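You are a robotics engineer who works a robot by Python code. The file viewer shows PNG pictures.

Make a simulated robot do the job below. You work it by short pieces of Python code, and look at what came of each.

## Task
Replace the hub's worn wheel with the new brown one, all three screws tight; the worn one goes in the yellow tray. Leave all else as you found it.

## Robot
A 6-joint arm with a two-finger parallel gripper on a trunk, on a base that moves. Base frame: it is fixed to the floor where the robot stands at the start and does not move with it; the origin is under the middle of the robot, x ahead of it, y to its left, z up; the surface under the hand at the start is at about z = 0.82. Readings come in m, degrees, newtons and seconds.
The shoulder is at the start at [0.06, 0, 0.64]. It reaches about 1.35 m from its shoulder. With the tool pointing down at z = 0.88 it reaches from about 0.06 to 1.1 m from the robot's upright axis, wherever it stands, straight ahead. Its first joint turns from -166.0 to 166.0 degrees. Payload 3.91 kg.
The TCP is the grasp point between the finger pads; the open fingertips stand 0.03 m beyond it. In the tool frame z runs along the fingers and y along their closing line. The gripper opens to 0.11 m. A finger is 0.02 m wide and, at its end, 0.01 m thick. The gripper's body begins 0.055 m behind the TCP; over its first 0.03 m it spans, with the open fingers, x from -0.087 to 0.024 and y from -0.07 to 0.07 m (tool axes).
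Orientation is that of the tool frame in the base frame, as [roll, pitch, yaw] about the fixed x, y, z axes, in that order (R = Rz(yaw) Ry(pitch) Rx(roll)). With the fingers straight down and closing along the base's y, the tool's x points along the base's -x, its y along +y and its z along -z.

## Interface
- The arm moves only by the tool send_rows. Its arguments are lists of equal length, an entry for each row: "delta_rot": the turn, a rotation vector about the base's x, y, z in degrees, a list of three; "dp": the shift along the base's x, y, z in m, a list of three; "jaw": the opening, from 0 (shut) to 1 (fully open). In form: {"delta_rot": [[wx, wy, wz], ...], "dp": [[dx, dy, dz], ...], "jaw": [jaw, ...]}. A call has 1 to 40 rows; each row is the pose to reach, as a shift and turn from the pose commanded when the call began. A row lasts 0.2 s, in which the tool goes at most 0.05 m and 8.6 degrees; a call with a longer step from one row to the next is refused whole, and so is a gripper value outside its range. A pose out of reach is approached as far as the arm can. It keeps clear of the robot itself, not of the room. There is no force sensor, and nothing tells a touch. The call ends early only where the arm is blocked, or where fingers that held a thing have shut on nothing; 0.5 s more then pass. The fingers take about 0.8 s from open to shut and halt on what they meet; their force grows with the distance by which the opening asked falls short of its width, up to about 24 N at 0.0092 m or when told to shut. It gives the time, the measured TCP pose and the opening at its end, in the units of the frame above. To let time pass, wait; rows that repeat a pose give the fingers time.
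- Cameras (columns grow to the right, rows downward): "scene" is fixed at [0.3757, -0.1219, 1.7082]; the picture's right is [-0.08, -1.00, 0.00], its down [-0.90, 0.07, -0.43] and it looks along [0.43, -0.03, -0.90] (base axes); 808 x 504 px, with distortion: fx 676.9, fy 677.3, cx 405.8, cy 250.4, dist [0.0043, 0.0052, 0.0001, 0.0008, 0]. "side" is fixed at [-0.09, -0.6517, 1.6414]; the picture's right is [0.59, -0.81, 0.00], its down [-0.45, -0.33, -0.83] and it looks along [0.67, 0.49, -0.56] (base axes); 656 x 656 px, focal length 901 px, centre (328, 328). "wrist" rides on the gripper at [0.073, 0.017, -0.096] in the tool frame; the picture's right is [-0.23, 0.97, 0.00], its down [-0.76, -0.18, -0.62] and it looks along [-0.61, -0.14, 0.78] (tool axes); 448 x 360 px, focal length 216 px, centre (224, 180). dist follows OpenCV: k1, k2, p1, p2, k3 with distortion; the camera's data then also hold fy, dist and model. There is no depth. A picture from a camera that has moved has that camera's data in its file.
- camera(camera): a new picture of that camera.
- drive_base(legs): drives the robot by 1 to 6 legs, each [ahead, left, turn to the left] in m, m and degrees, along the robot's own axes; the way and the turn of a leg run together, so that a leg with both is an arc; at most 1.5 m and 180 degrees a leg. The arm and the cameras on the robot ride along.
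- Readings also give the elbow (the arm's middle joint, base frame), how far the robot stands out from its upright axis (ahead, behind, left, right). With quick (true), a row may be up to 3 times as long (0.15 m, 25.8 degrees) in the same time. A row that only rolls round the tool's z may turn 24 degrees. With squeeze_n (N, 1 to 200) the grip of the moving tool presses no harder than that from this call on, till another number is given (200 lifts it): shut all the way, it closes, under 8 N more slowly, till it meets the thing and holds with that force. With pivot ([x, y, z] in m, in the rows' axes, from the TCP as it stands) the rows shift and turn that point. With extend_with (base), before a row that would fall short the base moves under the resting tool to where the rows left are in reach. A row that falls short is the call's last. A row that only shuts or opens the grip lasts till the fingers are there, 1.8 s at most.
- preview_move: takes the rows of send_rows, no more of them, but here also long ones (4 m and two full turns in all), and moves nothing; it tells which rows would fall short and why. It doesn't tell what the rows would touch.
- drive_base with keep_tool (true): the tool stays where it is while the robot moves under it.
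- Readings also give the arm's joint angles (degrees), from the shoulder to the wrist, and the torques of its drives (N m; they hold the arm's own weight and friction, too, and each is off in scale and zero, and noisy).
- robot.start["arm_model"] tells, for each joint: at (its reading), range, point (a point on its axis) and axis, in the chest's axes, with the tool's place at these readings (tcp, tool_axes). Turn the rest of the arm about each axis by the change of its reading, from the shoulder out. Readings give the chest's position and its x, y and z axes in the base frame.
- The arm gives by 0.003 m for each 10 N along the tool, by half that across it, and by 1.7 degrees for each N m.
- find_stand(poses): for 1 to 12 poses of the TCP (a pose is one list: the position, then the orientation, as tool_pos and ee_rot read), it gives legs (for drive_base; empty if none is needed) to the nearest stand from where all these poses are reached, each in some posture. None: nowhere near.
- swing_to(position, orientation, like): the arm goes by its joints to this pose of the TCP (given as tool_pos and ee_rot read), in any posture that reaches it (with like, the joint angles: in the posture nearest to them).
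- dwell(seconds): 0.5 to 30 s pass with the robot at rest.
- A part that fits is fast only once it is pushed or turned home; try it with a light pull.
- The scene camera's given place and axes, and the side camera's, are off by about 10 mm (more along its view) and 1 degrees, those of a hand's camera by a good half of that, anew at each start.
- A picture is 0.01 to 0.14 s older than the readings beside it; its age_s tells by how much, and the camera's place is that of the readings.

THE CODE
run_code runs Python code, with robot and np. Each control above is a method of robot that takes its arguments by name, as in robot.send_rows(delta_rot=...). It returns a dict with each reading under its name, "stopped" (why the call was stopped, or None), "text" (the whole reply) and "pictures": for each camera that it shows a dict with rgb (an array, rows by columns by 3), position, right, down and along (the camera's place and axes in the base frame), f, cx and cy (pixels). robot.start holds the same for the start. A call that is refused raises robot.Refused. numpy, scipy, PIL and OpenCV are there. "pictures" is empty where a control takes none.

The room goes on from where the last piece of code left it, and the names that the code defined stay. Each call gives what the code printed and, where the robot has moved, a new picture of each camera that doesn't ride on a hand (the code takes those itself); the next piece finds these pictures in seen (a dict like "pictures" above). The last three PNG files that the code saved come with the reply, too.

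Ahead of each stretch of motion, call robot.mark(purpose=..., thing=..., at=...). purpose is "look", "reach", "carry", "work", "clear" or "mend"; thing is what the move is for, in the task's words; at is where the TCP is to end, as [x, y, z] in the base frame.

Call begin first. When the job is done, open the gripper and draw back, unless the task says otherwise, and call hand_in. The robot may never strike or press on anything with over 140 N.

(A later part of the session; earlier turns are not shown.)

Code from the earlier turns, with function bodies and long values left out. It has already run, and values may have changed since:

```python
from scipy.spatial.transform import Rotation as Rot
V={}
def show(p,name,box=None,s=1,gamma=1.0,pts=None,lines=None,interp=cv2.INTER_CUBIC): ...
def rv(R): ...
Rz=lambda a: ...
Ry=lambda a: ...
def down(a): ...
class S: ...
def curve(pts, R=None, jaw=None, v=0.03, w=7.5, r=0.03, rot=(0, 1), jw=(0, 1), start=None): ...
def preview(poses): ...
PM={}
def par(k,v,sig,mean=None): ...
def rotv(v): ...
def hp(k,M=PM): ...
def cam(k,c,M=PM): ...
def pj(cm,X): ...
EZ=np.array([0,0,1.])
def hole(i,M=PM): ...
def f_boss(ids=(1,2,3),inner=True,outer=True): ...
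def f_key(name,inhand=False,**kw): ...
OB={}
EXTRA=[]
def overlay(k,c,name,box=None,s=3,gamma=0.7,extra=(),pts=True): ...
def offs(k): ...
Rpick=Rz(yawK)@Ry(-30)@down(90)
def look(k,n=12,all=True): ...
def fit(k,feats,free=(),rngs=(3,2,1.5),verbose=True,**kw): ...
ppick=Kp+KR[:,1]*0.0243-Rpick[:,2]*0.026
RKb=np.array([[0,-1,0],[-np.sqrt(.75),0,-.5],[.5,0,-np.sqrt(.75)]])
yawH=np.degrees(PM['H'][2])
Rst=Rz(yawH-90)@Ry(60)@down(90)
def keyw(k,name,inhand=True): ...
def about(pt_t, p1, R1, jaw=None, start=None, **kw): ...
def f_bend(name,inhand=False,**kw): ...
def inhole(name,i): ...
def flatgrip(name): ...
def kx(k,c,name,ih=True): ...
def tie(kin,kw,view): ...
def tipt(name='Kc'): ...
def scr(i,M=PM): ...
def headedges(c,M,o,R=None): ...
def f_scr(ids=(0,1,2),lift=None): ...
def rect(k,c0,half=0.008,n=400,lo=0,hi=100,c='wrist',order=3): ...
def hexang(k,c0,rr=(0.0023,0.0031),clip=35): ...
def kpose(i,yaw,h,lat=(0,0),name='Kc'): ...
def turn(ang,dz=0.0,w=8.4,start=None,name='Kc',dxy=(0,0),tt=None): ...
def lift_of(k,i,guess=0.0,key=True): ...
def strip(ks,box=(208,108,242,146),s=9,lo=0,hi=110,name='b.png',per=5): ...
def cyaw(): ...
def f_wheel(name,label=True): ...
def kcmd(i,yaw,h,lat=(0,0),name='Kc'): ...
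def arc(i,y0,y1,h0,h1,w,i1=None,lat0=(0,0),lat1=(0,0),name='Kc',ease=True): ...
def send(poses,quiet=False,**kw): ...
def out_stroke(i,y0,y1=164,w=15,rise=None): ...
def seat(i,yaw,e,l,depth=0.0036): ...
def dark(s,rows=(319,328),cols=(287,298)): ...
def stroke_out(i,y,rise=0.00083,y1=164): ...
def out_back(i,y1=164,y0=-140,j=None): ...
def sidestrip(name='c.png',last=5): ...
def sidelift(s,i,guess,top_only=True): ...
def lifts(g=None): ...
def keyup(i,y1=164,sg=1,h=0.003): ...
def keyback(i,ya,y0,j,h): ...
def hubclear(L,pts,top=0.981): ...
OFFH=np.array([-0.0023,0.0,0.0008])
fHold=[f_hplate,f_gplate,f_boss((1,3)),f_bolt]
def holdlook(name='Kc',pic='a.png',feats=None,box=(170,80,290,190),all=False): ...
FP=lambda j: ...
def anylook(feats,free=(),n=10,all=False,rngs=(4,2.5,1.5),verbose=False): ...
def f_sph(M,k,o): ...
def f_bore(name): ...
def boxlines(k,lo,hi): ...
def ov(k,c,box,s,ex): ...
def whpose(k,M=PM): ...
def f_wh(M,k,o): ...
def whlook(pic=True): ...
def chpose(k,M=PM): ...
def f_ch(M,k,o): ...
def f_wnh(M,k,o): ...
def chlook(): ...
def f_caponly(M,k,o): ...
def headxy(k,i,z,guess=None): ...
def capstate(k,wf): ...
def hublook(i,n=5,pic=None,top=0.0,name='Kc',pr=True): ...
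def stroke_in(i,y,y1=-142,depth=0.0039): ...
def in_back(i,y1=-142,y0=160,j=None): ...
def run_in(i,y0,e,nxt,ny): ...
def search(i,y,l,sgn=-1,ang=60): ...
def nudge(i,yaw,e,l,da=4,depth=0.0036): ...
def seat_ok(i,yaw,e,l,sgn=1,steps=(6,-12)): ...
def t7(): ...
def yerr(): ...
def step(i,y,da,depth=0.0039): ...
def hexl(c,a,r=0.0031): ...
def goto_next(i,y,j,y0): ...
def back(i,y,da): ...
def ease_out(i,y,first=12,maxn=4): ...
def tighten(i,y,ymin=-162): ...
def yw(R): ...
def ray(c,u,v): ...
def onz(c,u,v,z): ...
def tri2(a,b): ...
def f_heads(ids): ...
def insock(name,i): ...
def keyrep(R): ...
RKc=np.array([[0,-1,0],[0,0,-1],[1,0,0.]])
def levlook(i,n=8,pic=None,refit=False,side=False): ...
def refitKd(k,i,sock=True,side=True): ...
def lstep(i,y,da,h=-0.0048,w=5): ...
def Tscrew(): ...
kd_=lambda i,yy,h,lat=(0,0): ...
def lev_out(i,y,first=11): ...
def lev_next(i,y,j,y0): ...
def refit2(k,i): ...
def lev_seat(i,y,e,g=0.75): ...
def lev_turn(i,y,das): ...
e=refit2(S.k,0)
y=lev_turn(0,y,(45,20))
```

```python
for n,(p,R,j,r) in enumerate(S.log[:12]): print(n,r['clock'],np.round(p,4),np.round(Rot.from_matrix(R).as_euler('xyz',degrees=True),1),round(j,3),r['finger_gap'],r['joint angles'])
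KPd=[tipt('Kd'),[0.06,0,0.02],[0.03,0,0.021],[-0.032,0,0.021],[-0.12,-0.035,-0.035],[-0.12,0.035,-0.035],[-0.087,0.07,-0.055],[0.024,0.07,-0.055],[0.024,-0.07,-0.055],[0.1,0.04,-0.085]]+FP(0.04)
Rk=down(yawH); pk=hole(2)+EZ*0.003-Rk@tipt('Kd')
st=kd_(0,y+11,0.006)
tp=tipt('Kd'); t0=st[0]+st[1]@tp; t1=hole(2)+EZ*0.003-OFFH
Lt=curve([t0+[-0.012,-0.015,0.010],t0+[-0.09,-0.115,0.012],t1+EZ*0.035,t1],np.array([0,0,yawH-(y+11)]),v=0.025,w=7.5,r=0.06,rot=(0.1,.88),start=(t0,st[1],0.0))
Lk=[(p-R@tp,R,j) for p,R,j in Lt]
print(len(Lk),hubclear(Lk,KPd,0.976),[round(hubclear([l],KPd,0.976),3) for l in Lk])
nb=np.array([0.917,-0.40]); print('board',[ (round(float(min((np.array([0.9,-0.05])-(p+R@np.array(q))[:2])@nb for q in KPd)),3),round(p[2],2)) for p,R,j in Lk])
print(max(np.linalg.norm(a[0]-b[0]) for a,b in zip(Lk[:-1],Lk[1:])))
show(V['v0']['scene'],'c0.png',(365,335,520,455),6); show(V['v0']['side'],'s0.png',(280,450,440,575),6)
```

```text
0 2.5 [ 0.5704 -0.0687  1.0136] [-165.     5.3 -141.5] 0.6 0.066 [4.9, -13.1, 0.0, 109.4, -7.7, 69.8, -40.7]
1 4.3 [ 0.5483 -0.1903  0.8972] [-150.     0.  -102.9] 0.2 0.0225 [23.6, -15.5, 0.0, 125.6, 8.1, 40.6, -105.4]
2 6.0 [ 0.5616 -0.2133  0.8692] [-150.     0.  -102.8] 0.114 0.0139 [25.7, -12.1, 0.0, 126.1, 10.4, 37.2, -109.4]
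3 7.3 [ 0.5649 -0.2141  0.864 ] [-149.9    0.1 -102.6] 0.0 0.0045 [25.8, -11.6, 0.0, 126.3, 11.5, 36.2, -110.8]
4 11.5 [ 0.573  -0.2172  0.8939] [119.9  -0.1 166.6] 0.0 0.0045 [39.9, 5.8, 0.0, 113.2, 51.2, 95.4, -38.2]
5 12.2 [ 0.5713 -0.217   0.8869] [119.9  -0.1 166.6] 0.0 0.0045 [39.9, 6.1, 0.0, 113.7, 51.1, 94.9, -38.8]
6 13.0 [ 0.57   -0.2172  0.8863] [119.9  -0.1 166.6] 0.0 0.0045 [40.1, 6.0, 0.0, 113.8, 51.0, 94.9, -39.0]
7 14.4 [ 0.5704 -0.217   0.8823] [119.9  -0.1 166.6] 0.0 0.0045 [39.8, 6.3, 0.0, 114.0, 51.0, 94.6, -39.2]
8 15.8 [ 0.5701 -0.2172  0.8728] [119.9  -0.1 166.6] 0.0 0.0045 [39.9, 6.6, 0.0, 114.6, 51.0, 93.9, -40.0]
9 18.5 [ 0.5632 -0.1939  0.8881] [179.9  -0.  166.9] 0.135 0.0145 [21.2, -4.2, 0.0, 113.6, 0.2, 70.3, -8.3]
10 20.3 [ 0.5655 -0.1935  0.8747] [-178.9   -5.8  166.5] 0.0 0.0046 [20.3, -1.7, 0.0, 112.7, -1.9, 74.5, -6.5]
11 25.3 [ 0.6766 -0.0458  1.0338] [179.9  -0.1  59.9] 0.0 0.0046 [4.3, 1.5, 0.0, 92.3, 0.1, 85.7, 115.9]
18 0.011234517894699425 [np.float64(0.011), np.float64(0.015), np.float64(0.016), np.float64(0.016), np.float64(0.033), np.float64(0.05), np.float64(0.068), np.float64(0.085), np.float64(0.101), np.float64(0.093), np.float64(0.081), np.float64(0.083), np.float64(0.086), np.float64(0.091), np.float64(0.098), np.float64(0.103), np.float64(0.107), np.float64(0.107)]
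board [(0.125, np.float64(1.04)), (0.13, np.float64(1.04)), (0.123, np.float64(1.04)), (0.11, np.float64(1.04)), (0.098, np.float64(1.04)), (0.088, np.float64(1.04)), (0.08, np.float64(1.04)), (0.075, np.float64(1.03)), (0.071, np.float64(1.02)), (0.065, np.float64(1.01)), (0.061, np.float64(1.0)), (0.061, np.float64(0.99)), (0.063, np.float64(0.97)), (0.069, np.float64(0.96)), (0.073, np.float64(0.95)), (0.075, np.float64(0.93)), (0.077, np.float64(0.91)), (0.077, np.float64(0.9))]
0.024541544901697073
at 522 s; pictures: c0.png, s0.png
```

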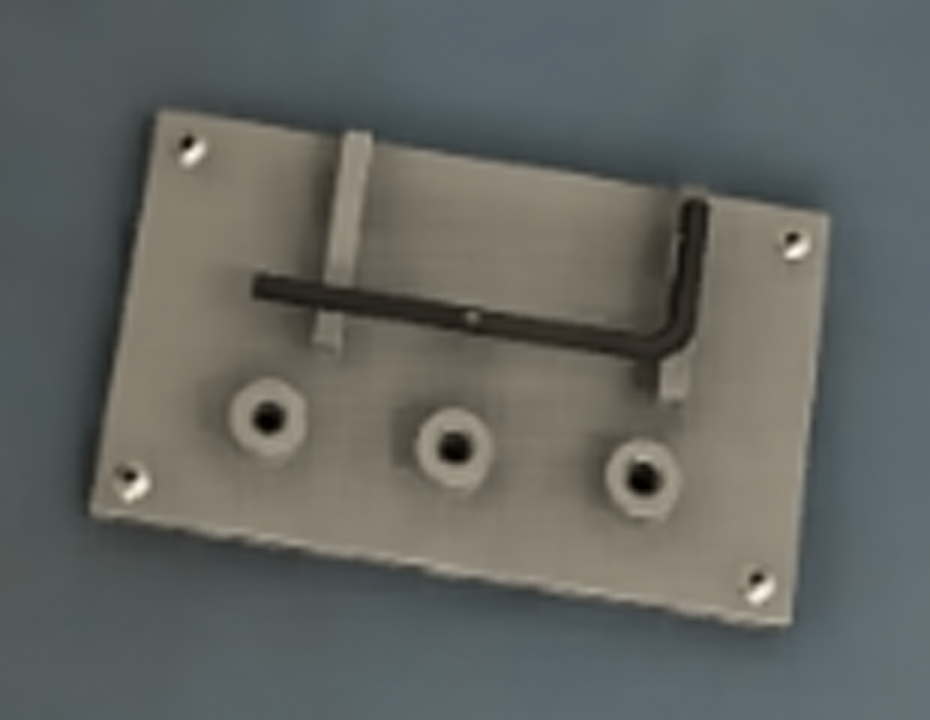

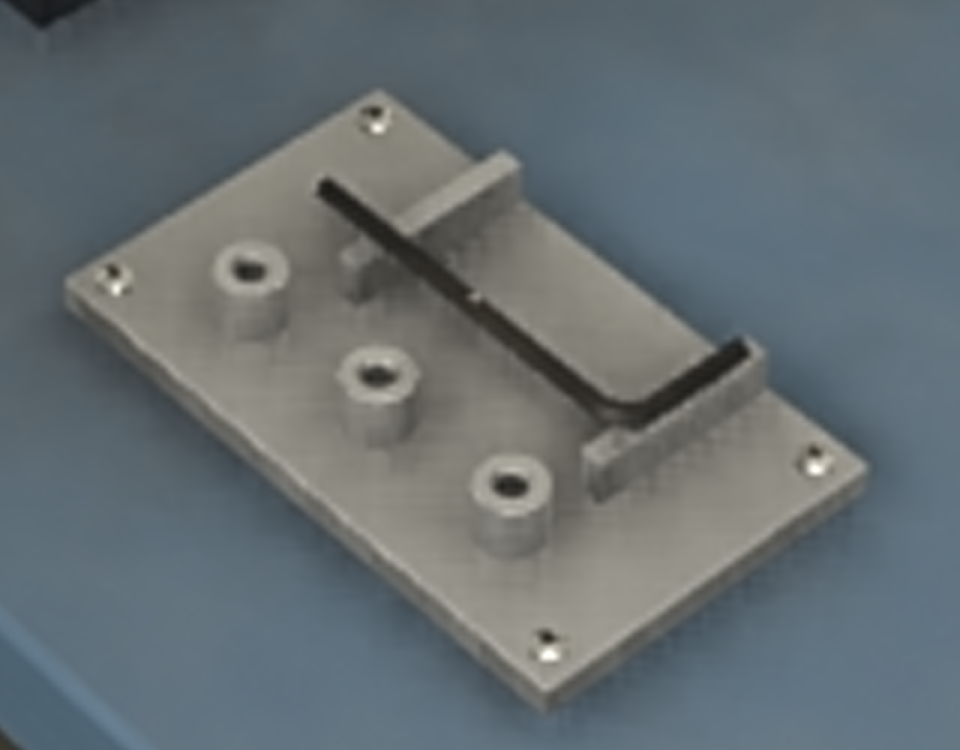

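```python
robot.mark(purpose='carry',thing='hex key',at=list(map(float,Lk[-1][0]-EZ*0.0165)))
send([kd_(0,y+5.5,-0.0046),kd_(0,y+11,-0.0042),kd_(0,y+11,-0.0018),kd_(0,y+11,0.002),st]+Lk,quiet=True)
e=holdlook('Kd',pic=None,all=True)
overlay(S.k,'wrist','w1.png',(100,0,320,170),5,gamma=.6,pts=False,extra=kx(S.k,'wrist','Kd'))
overlay(S.k,'side','s.png',(290,450,420,560),8,pts=False,extra=kx(S.k,'side','Kd'))
lifts()
```

```text
offset mm [-1.72  0.4   0.24] [-0.13 -0.07 -0.14]
v208 tip-hole [0.68 0.42 2.33]
lifts mm [0. 0. 0.]
at 528 s; pictures: scene, side, w1.png, s.png
```

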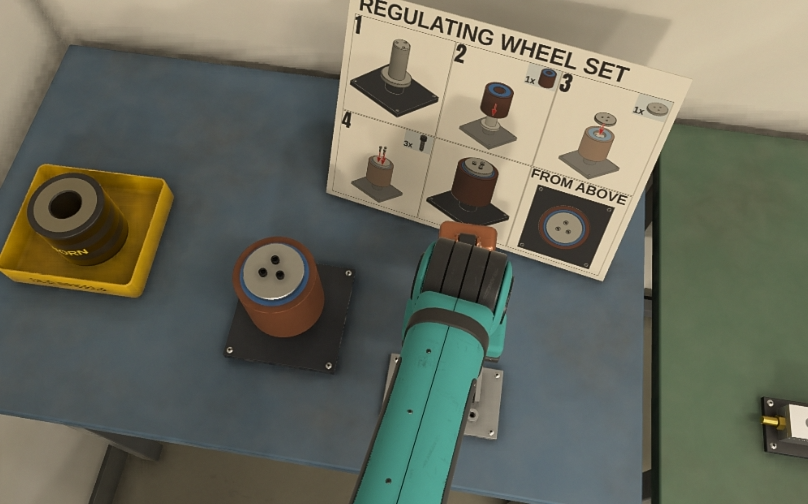

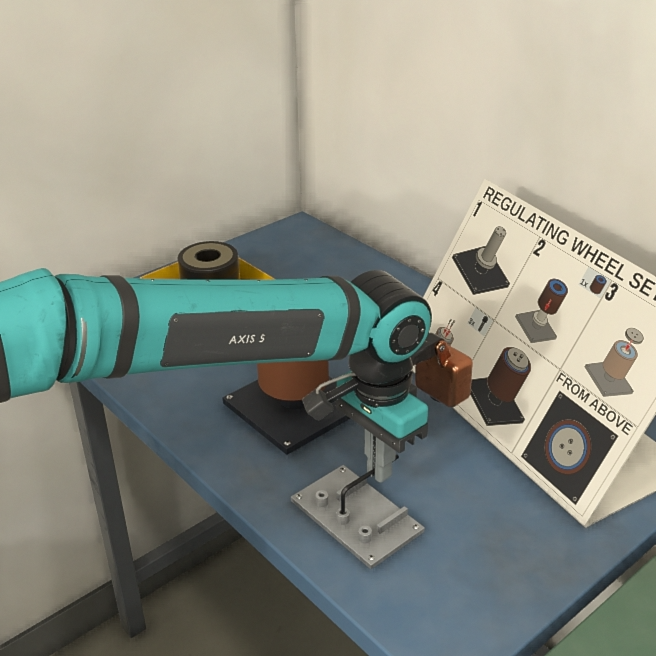

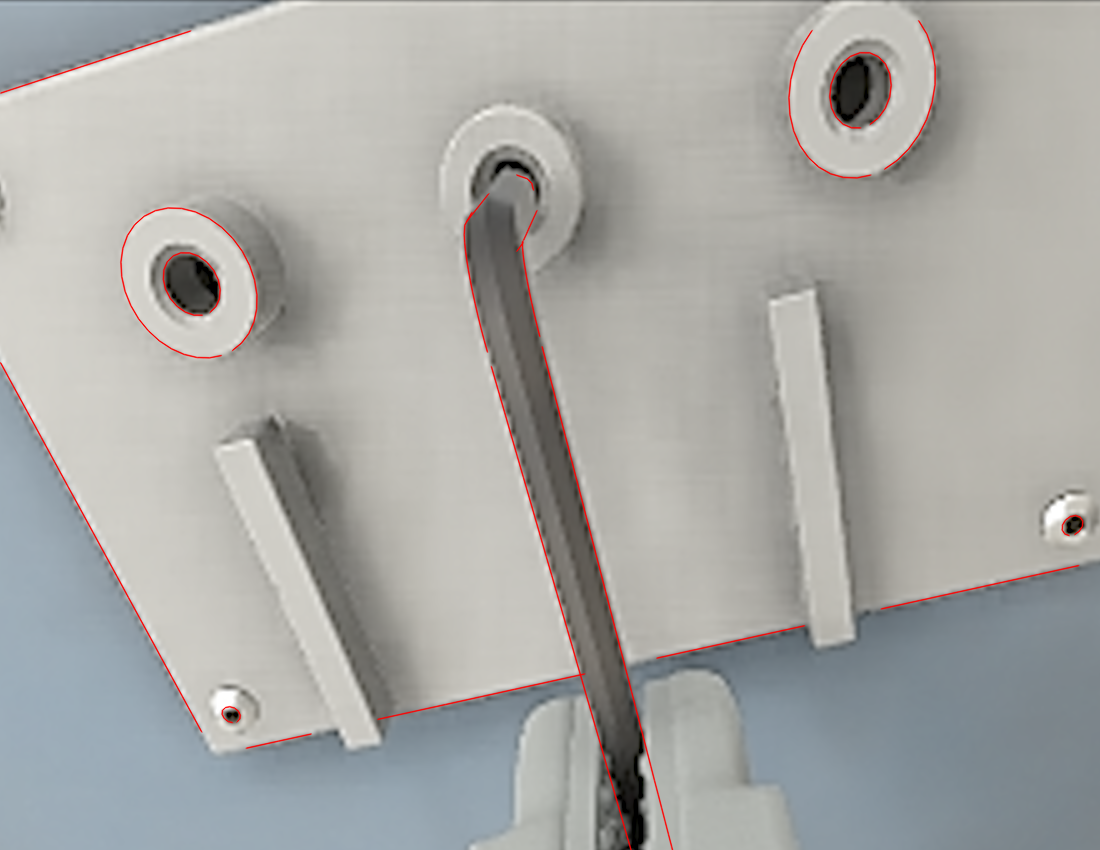

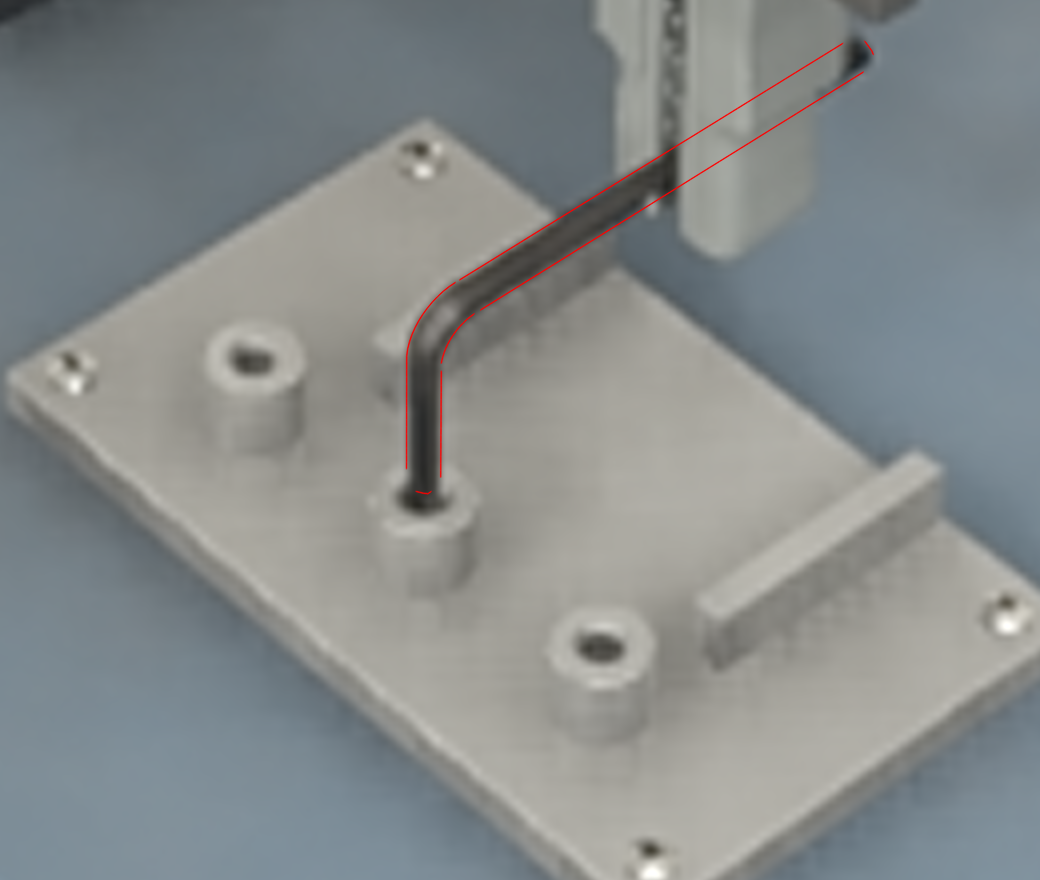

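```python
kR=S.k
def unpj(k,c,q,z):
    o,R,Pc=cam(k,c)
    from scipy.optimize import least_squares
    r=least_squares(lambda xy:pj(cam(k,c),np.array([[xy[0],xy[1],z]]))[0]-q,hole(2)[:2],x_scale=1e-3); return np.r_[r.x,z]
RH=Rz(yawH)
for nm,cs in (('left',[(215,448),(248,438),(383,741),(347,750)]),('right',[(768,299),(814,289),(857,638),(815,648)])):
    print(nm,[np.round(RH.T@(unpj(kR,'wrist',np.array([100+a/5,b/5]),0.8398)-hole(2))*1000,1)[:2] for a,b in cs])
print('K0',np.round(RH.T@(PM['K0'][:3]-hole(2))*1000,1))
p1=S.p-np.r_[e[:2]*0.8,0]
send([(p1-EZ*d,S.R,0.0) for d in (0.001,0.004,0.008,0.012,0.0150,0.0158)]+[(p1-EZ*0.0158,S.R,0.135)],quiet=True); print(S.rd['finger_gap'])
S.n+=1; k='v%d'%S.n; look(k,10,all=True); V[k]['cap']=S.capon; S.k=k
fit(k,fHold,rngs=(4,2.5,1.5),verbose=False); offs(k)
Rk5=down(yawH)@Ry(5.7)@RKc
par('K5',np.r_[PM['K2'][:3],Rot.from_matrix(Rk5).as_rotvec()],[.003]*3+[.1]*3); EXTRA.append(inhole('K5',2))
try: fit(k,{'wrist':fHold+[f_key('K5',la=(0.05,.55),sa_=None,ends=(False,False))],'side':[f_key('K5',la=(0,.45),sa_=(0,.3),ends=(False,False)),f_bend('K5')]},['K5'],rngs=(3,2,1.5))
finally: EXTRA.clear()
p,R,tp=keyw(k,'K5',False); keyrep(R); print(tp-hole(2))
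overlay(k,'wrist','w1.png',(120,0,310,200),5,gamma=.5,pts=False,extra=kx(k,'wrist','K5',False))
overlay(k,'side','s.png',(290,450,420,560),8,pts=False,extra=kx(k,'side','K5',False))
```

```text
left [array([ 18.2, -46.4]), array([ 18.1, -41.6]), array([ 65. , -40.9]), array([ 65.2, -47.1])]
right [array([17.8, 27.2]), array([18.1, 32.8]), array([64.8, 33.4]), array([65. , 27.2])]
K0 [ 27.4 -44.6   0.1]
0.0148
offset mm [-1.81 -0.58  0.58] [0.06 0.02 0.24]
n 434 med px 0.09514376976865359
dv209 [ 0.06  0.29 -0.16  0.67 -1.23 -0.34] +- [0.06 0.08 0.08 1.03 1.14 0.61]
K5 [  553.18  -192.67   861.26  1348.47  1179.3  -1442.37] +- [0.27 0.1  0.25 7.16 9.39 8.72]
yaw -13.25 droop 5.66 roll -0.62
[-0.0005  0.0001 -0.0139]
at 529 s; pictures: scene, side, w1.png, s.png
```

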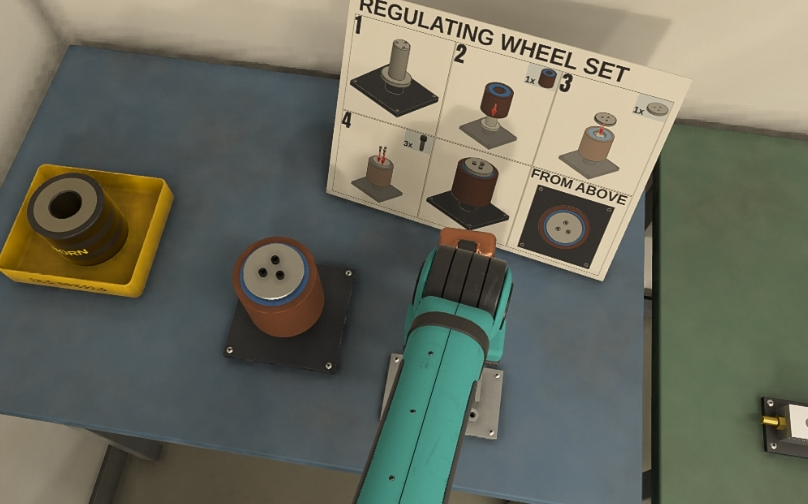

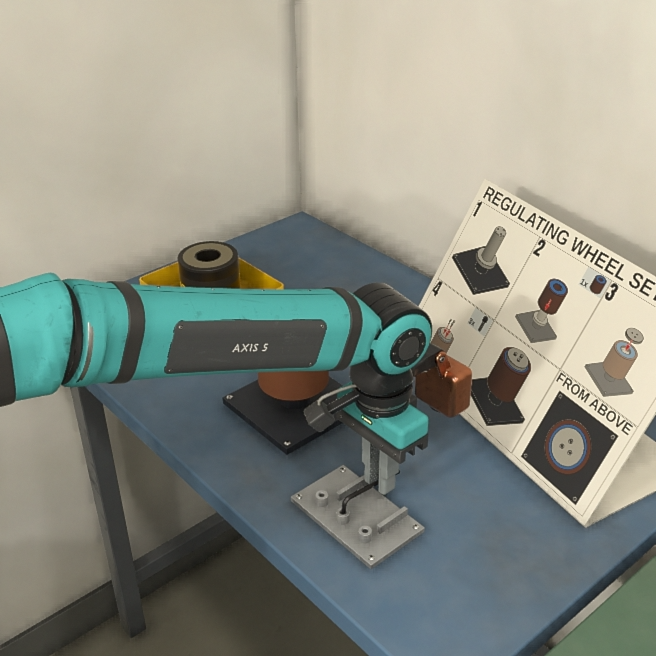

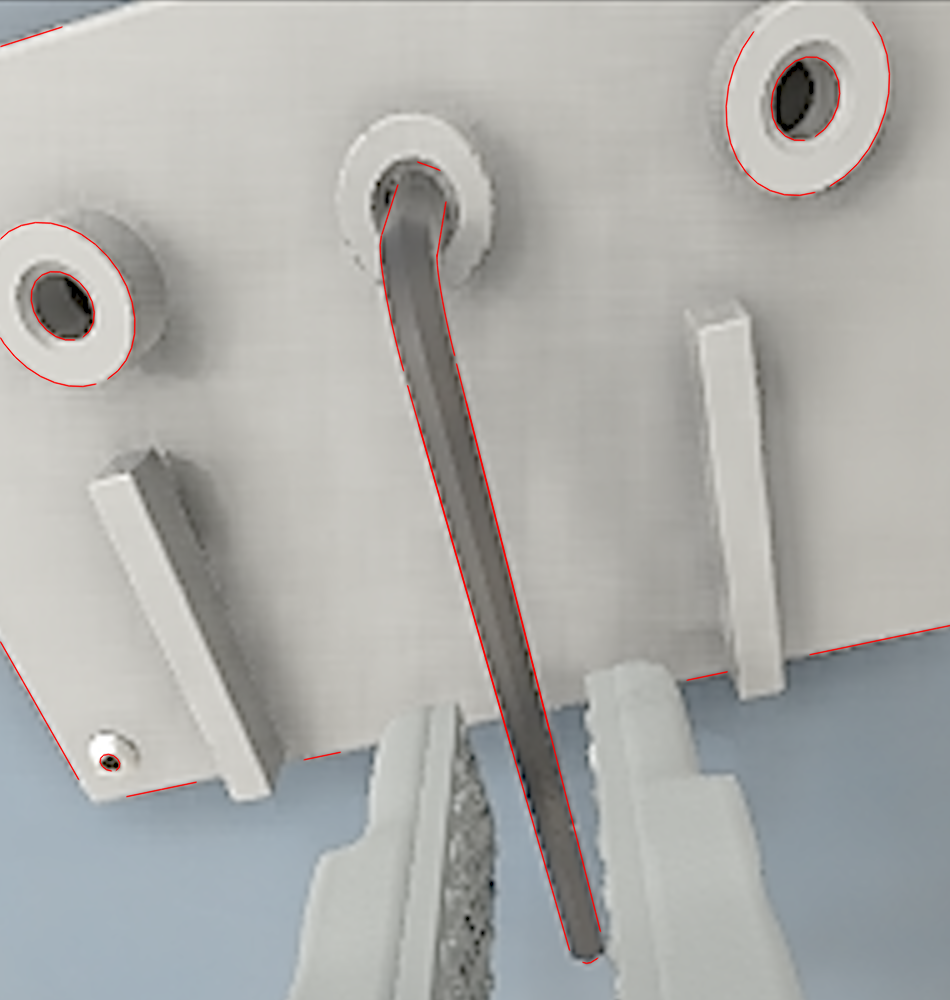

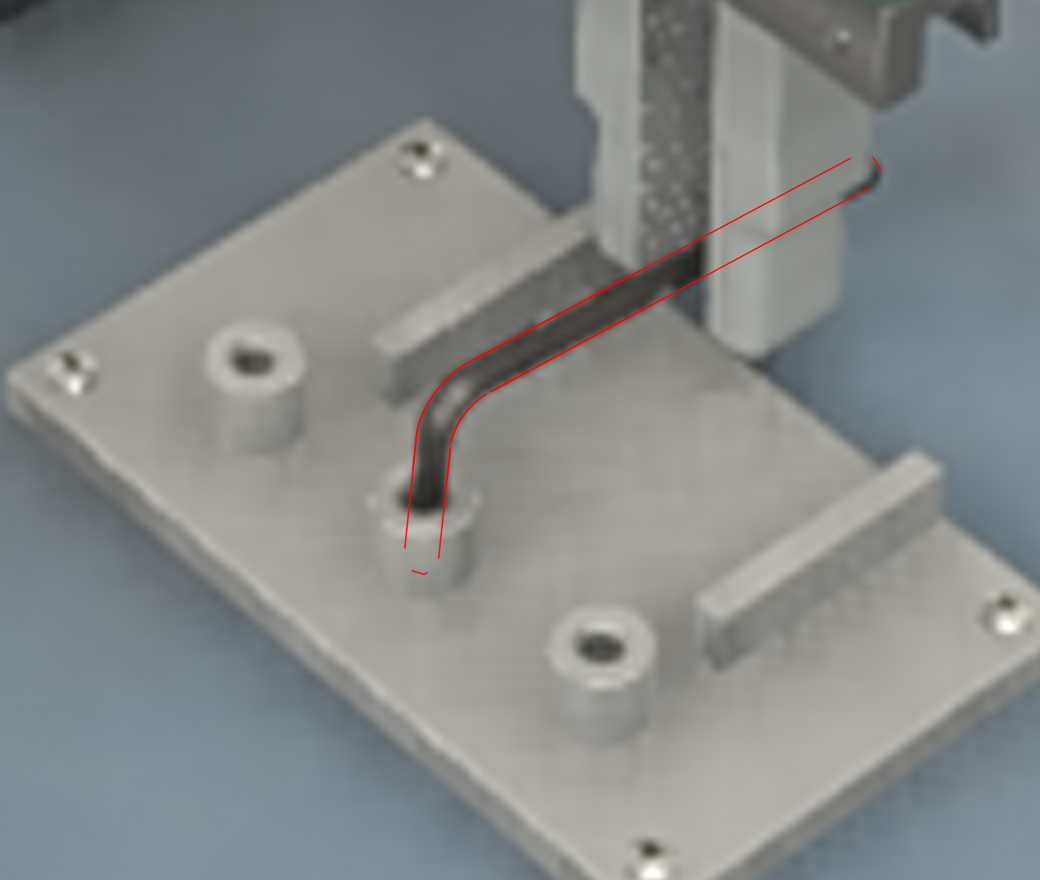

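```python
p5,R5,_=keyw(S.k,'K5',False); oKb=np.array([0.0243,0,0.0255]); RKbx=Rot.from_matrix(RKb).as_matrix()
Rg=R5@RKbx.T; pg=p5-Rg@oKb-np.array([-0.002,-0.001,0.001])
print(pg,np.round(rv(Rg@Rst.T),1))
L=about([0,0,0.025],pg,Rg,w=6.5)
for p,R,j in L:
    pa=p+np.array([-0.002,-0.0008,0.0008]); o=R.T@(p5-pa); u=R.T@R5[:,1]
    q=[o+u*((xx-o[0])/u[0]) for xx in (-.01,.01)]
    print(np.round(np.array(q)[:,1:].ravel()*1000,1),round(min((pa+R@np.array(x))[2] for x in FP(j)),4),round(min((pa+R@np.array(x))[2] for x in KPd[4:10]+[[-0.087,-0.07,-0.055]]),4))
print(preview(L))
```

```text
[ 0.5748 -0.2191  0.8703] [ 1.9  5.4 -0.1]
[ 0.4 25.7  0.5 23.8] 0.8494 0.913
[ 0.4 25.7  0.5 24. ] 0.8478 0.9078
[ 0.3 25.7  0.5 24.2] 0.8463 0.9021
[ 0.3 25.7  0.5 24.4] 0.8449 0.8957
[ 0.2 25.6  0.5 24.5] 0.8436 0.8889
[ 0.2 25.6  0.5 24.7] 0.8424 0.8809
[ 0.2 25.5  0.4 24.8] 0.8415 0.8694
[ 0.1 25.4  0.3 25. ] 0.8407 0.8577
[ 0.1 25.4  0.2 25.1] 0.84 0.846
[ 0.1 25.3  0.1 25.2] 0.8396 0.8344
[ 0.1 25.2  0.1 25.2] 0.8395 0.8287
every row is in reach
at 529 s; pictures: scene, side
```

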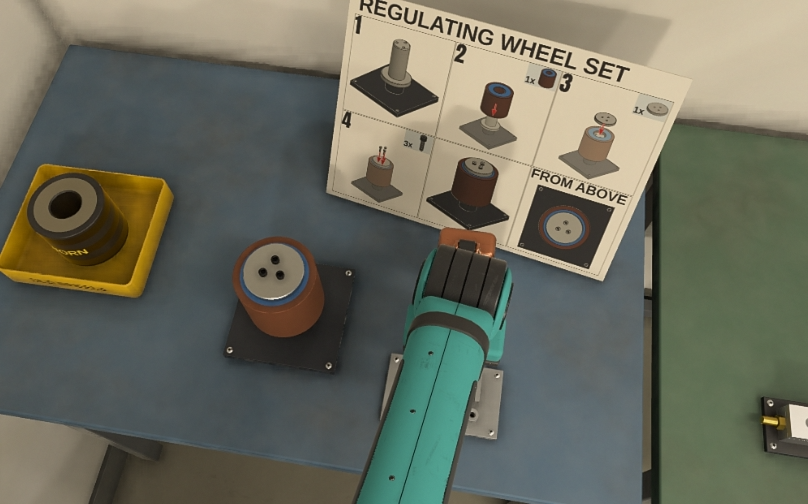

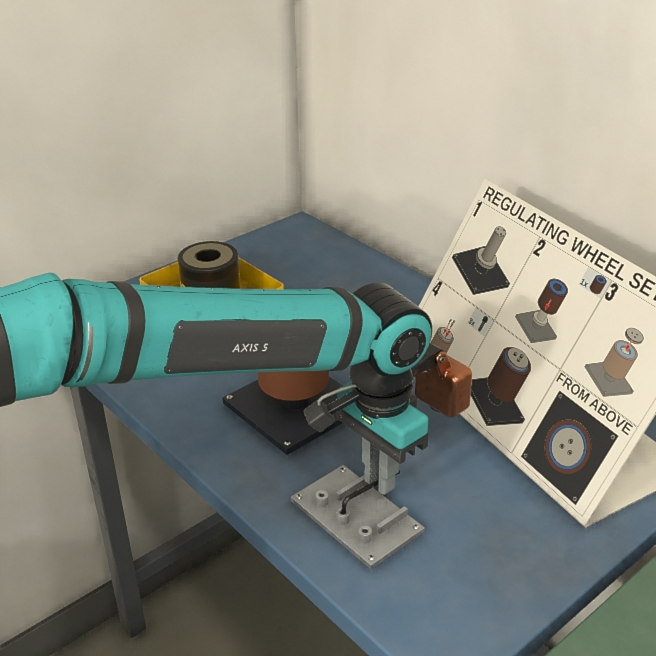

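```python
robot.mark(purpose='reach',thing='hex key',at=list(map(float,pg)))
send(L,quiet=True)
S.n+=1; k='v%d'%S.n; look(k,10,all=True); V[k]['cap']=S.capon; S.k=k
fit(k,fHold,rngs=(4,2.5,1.5),verbose=False); offs(k)
par('K6',PM['K5'],[.0004]*3+[.01]*3); EXTRA.append(inhole('K6',2))
try: fit(k,{'wrist':fHold+[f_key('K6',la=(0,.3),sa_=(0,.35),ends=(False,False)),f_bend('K6')],'side':[f_key('K6',la=(0,1),sa_=(0,.3),ends=(False,False)),f_bend('K6')],'scene':[f_key('K6',la=(0.4,1),sa_=None)]},['K6'],rngs=(3,2,1.5))
finally: EXTRA.clear()
p,R,tp=keyw(k,'K6',False); keyrep(R); a,B=hp(k); print(np.round(B.T@(p-a)*1000,2),np.round(B.T@(p+R[:,1]*.0243-a)*1000,2),np.round(rv(B.T@R@RKbx.T),2))
overlay(k,'wrist','w1.png',(120,30,310,210),5,gamma=.6,pts=False,extra=kx(k,'wrist','K6',False))
overlay(k,'side','s.png',(290,450,420,560),8,pts=False,extra=kx(k,'side','K6',False))
```

```text
offset mm [-2.01 -1.5   1.03] [-0.23  0.03 -0.28]
n 452 med px 0.10181165401601927
dv210 [ 0.6  -1.2  -0.48 -1.18 -0.19 -1.77] +- [0.09 0.09 0.16 0.98 1.1  0.86]
K6 [  553.15  -192.63   861.31  1344.93  1185.44 -1443.35] +- [0.13 0.14 0.15 5.06 6.43 4.93]
yaw -13.08 droop 5.94 roll -0.67
[24.62  0.32 25.79] [ 0.32  0.3  26.03] [-0.23  0.56  0.04]
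at 532 s; pictures: scene, side, w1.png, s.png
```

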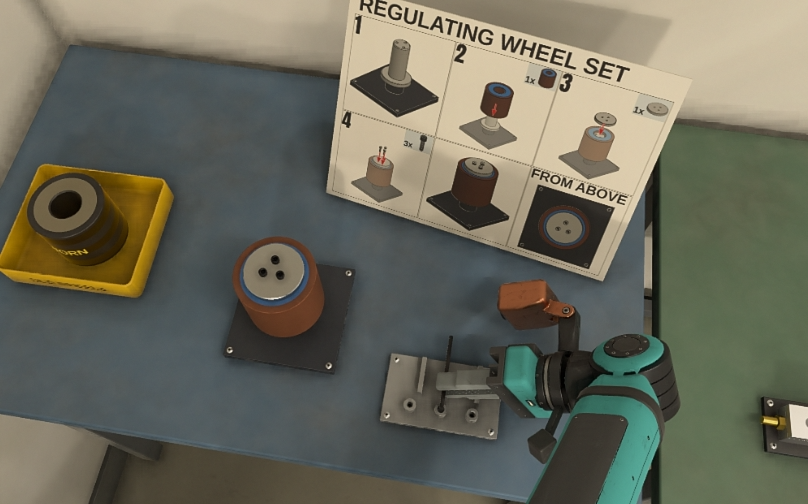

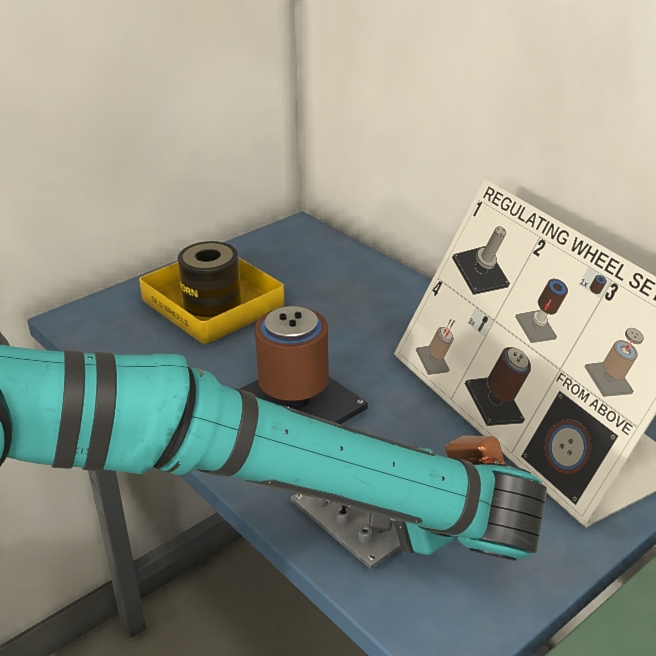

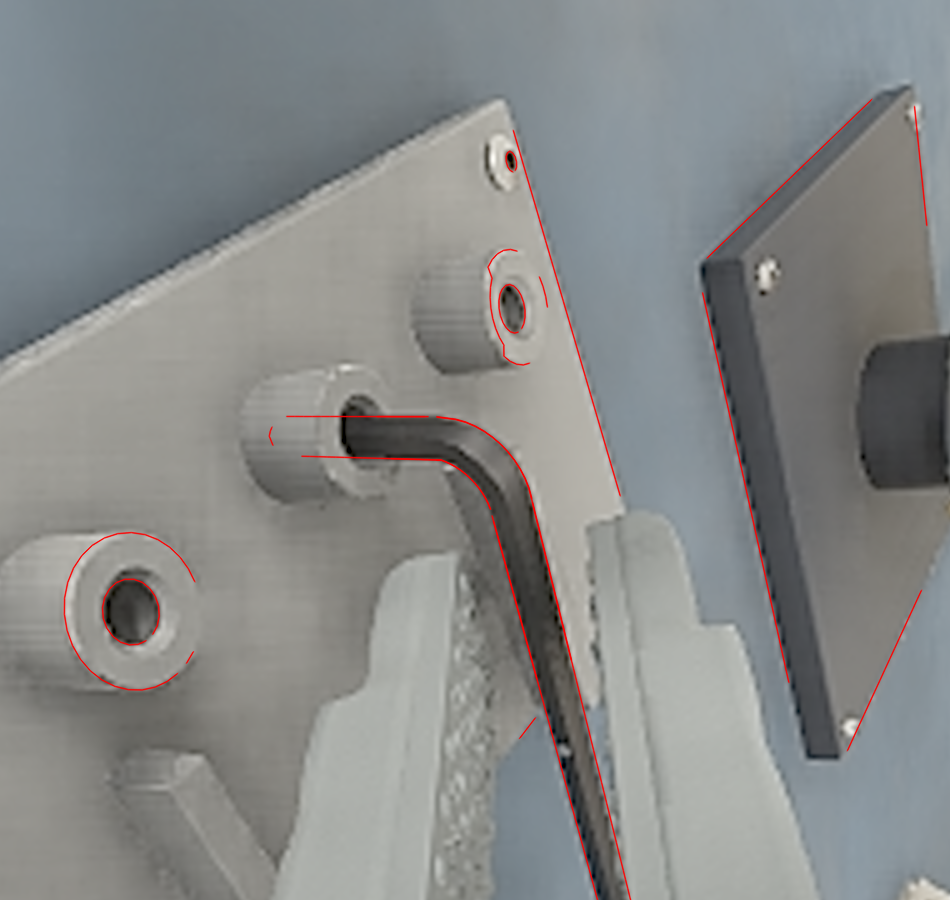

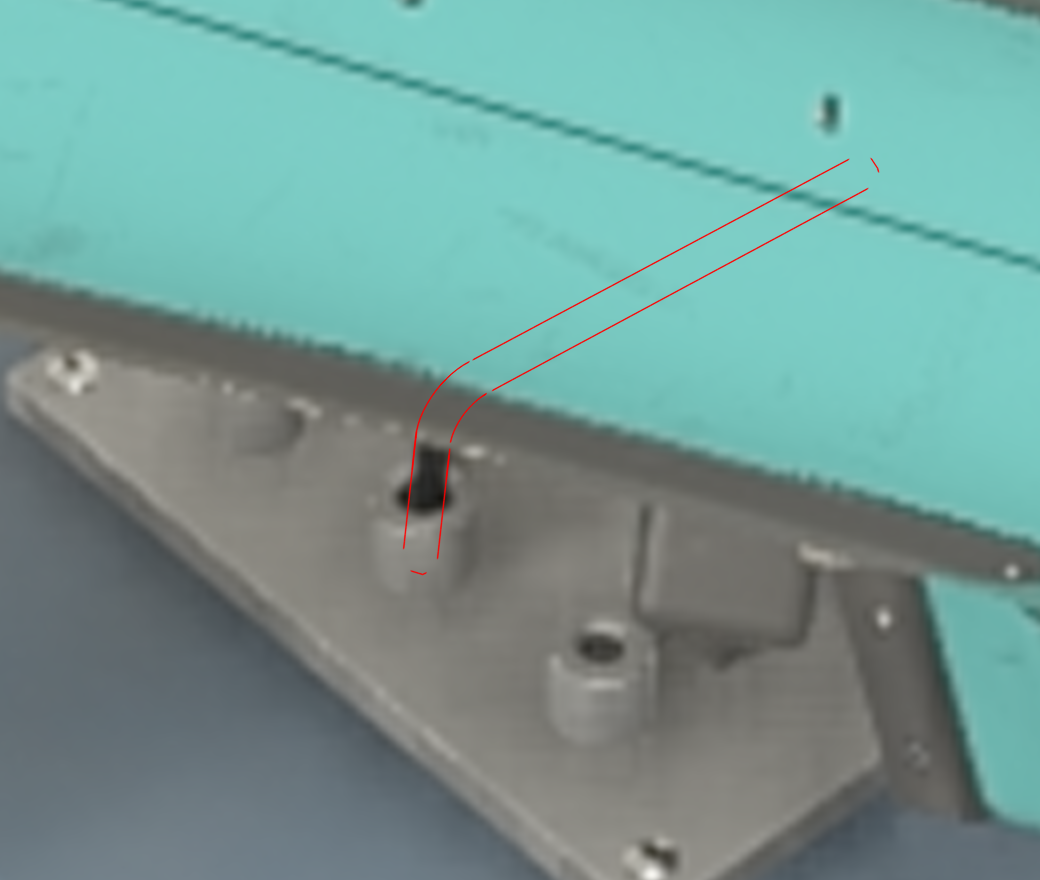

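```python
par('Ke',np.r_[0.0246,0,0.0258,Rot.from_matrix(Ry(0.4)@RKbx).as_rotvec()],[.0005,.0002,.0005,.01,.01,.01])
oKe=PM['Ke'][:3].copy(); RKe=rotv(PM['Ke'][3:]); offS=np.array([-0.002,-0.0013,0.001]); offP=np.array([-0.004,-0.0007,0.001])
def Rs(s): return Rz(yawH-90+90*s)@Ry(60-90*s)@down(90)@RKbx@RKe.T
mid=oKe+RKe[:,0]*0.026
pU=hole(2)+EZ*(0.0195)-Rs(0)@oKe-offS
L1=about(mid,pU,Rs(0),0.0,start=(S.p,S.R,0.0),w=3.2)
L2=[(pU+EZ*d,Rs(0),0.0) for d in (0.004,0.010,0.016,0.021)]
oEnd=hole(2)+RH@np.array([0.0274,-0.0443,0.0001+0.0035])
o0=hole(2)+EZ*0.0405
L3=[]; m=18; stp=np.r_[0.5,np.ones(m-2),0.6,0.3]
for s in np.cumsum(stp)/stp.sum():
    o=o0+(oEnd-o0)*np.sin(s*np.pi/2); o[2]=oEnd[2]+(o0[2]-oEnd[2])*np.cos(s*np.pi/2)+0.006*np.sin(s*np.pi)
    L3.append((o-Rs(s)@oKe-(offS*(1-s)+offP*s),Rs(s),0.0))
def holdclear(X):
    q=(X-hole(2))@RH; d=[X[:,2]-0.828]
    for v in (-.04,0,.04): d.append(np.maximum(np.hypot(q[:,0],q[:,1]-v)-0.009,q[:,2]))
    for v in (-.044,.030): d.append(np.max([np.abs(q[:,0]-.0415)-.0235,np.abs(q[:,1]-v)-.003,X[:,2]-0.8398],0))
    return np.min(d)
KX=np.array([oKe+RKe[:,0]*t for t in np.linspace(.005,.033,8)]+[oKe+RKe[:,1]*t for t in np.linspace(.005,.092,30)])
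def FX(j): return np.array([[x,s*(max(j*.055,.0023)+yy),zz] for x in np.linspace(-.01,.01,5) for s in (1,-1) for yy,zz in ((0,.03),(.005,.03),(.011,.03),(.011,.02),(.011,.01),(.016,.006))])
for n,(p,R,j) in enumerate(L3):
    pa=p+offS+(offP-offS)*(n+1)/len(L3); print(n,round((holdclear(pa+KX@R.T)-.0025)*1000,1),round(holdclear(pa+FX(0)@R.T)*1000,1),round(hubclear([(p,R,j)],list(KX)+KPd[4:10]),3))
print(L3[-1][0],ppick,np.round(rv(L3[-1][1]@Rpick.T),2)); print(np.round(Rs(1)@RKe,3))
print(preview(L1+L2+L3))
```

```text
0 5.5 27.6 0.167
1 6.6 28.7 0.163
2 7.5 29.7 0.158
3 8.7 30.3 0.151
4 9.0 30.6 0.136
5 9.7 30.6 0.122
6 12.4 30.3 0.11
7 12.5 29.6 0.1
8 12.4 30.2 0.088
9 12.1 28.6 0.079
10 11.6 26.6 0.072
11 10.9 23.6 0.07
12 10.0 18.9 0.072
13 8.9 16.3 0.078
14 7.6 13.9 0.078
15 6.3 11.4 0.078
16 4.9 8.8 0.082
17 4.1 7.7 0.086
18 3.6 7.1 0.089
[ 0.5641 -0.2137  0.8674] [ 0.5603 -0.2143  0.865 ] [ 0.34 -0.08 -0.1 ]
[[ 0.974  0.228  0.   ]
 [-0.228  0.974 -0.   ]
 [-0.    -0.     1.   ]]
every row is in reach
at 532 s; pictures: scene, side
```

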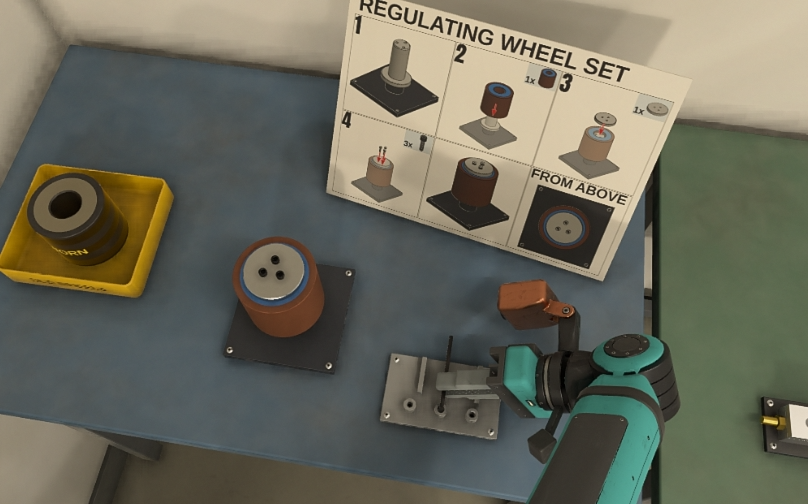

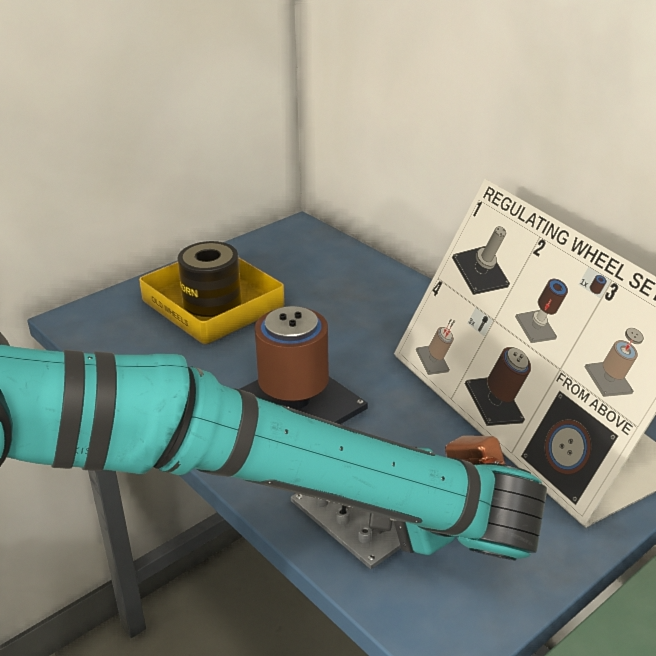

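```python
send([(S.p.copy(),S.R.copy(),0.0)],quiet=True); print(S.rd['finger_gap'])
robot.mark(purpose='carry',thing='hex key',at=list(map(float,L3[-1][0]-EZ*0.0035)))
assert 0.0035<S.rd['finger_gap']<0.0056
send(L1+L2,quiet=True)
fKe=[f_key('Ke',True,la=(0,.25),ends=(False,True)),f_bend('Ke',True)]
k=anylook(fHold+fKe,['Ke'],n=8)
dev=rv(rotv(PM['Ke'][3:])@RKe.T); print(np.round(PM['Ke'][:3]*1000,2),np.round(dev,2),S.rd['finger_gap'])
overlay(k,'wrist','w0.png',(120,30,310,210),5,gamma=.6,pts=False,extra=kx(k,'wrist','Ke'))
nobs=sum(int(r[1].sum()) for r in OB[k,'wrist'][-2:]); print(nobs)
if np.linalg.norm(dev)<2 and nobs>40 and S.rd['finger_gap']>0.0035:
    send(L3,quiet=True)
    k=anylook({'wrist':fHold+[f_boss([2])]+fKe,'side':[f_key('Ke',True,la=(0.45,1)),f_bend('Ke',True)]},['Ke'],n=12,all=True)
    p,R,tp=keyw(k,'Ke'); print('origin',np.round(RH.T@(p-hole(2))*1000,2),'tip',np.round(RH.T@(tp-hole(2))*1000,2),'at left rail',np.round(RH.T@(p+R[:,1]*.074-hole(2))*1000,2),np.round(rv(RH.T@R),2))
    overlay(k,'wrist','w1.png',(100,30,310,230),5,gamma=.6,pts=False,extra=kx(k,'wrist','Ke'))
    overlay(k,'side','s.png',(290,450,420,560),8,pts=False,extra=kx(k,'side','Ke'))
```

```text
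0.0044
offset mm [-1.61 -1.5   1.62] [-0.13  0.1  -0.02]
[24.36  0.35 25.91] [ 0.15  0.1  -0.28] 0.0044
83
offset mm [-1.91 -1.28 -0.48] [-0.05 -0.01 -0.1 ]
origin [ 29.37 -44.08   1.83] tip [ 62.33 -44.13   1.88] at left rail [29.49 29.92  1.49] [-0.27 -0.08 -0.09]
at 538 s; pictures: scene, side, w0.png, w1.png, s.png
```

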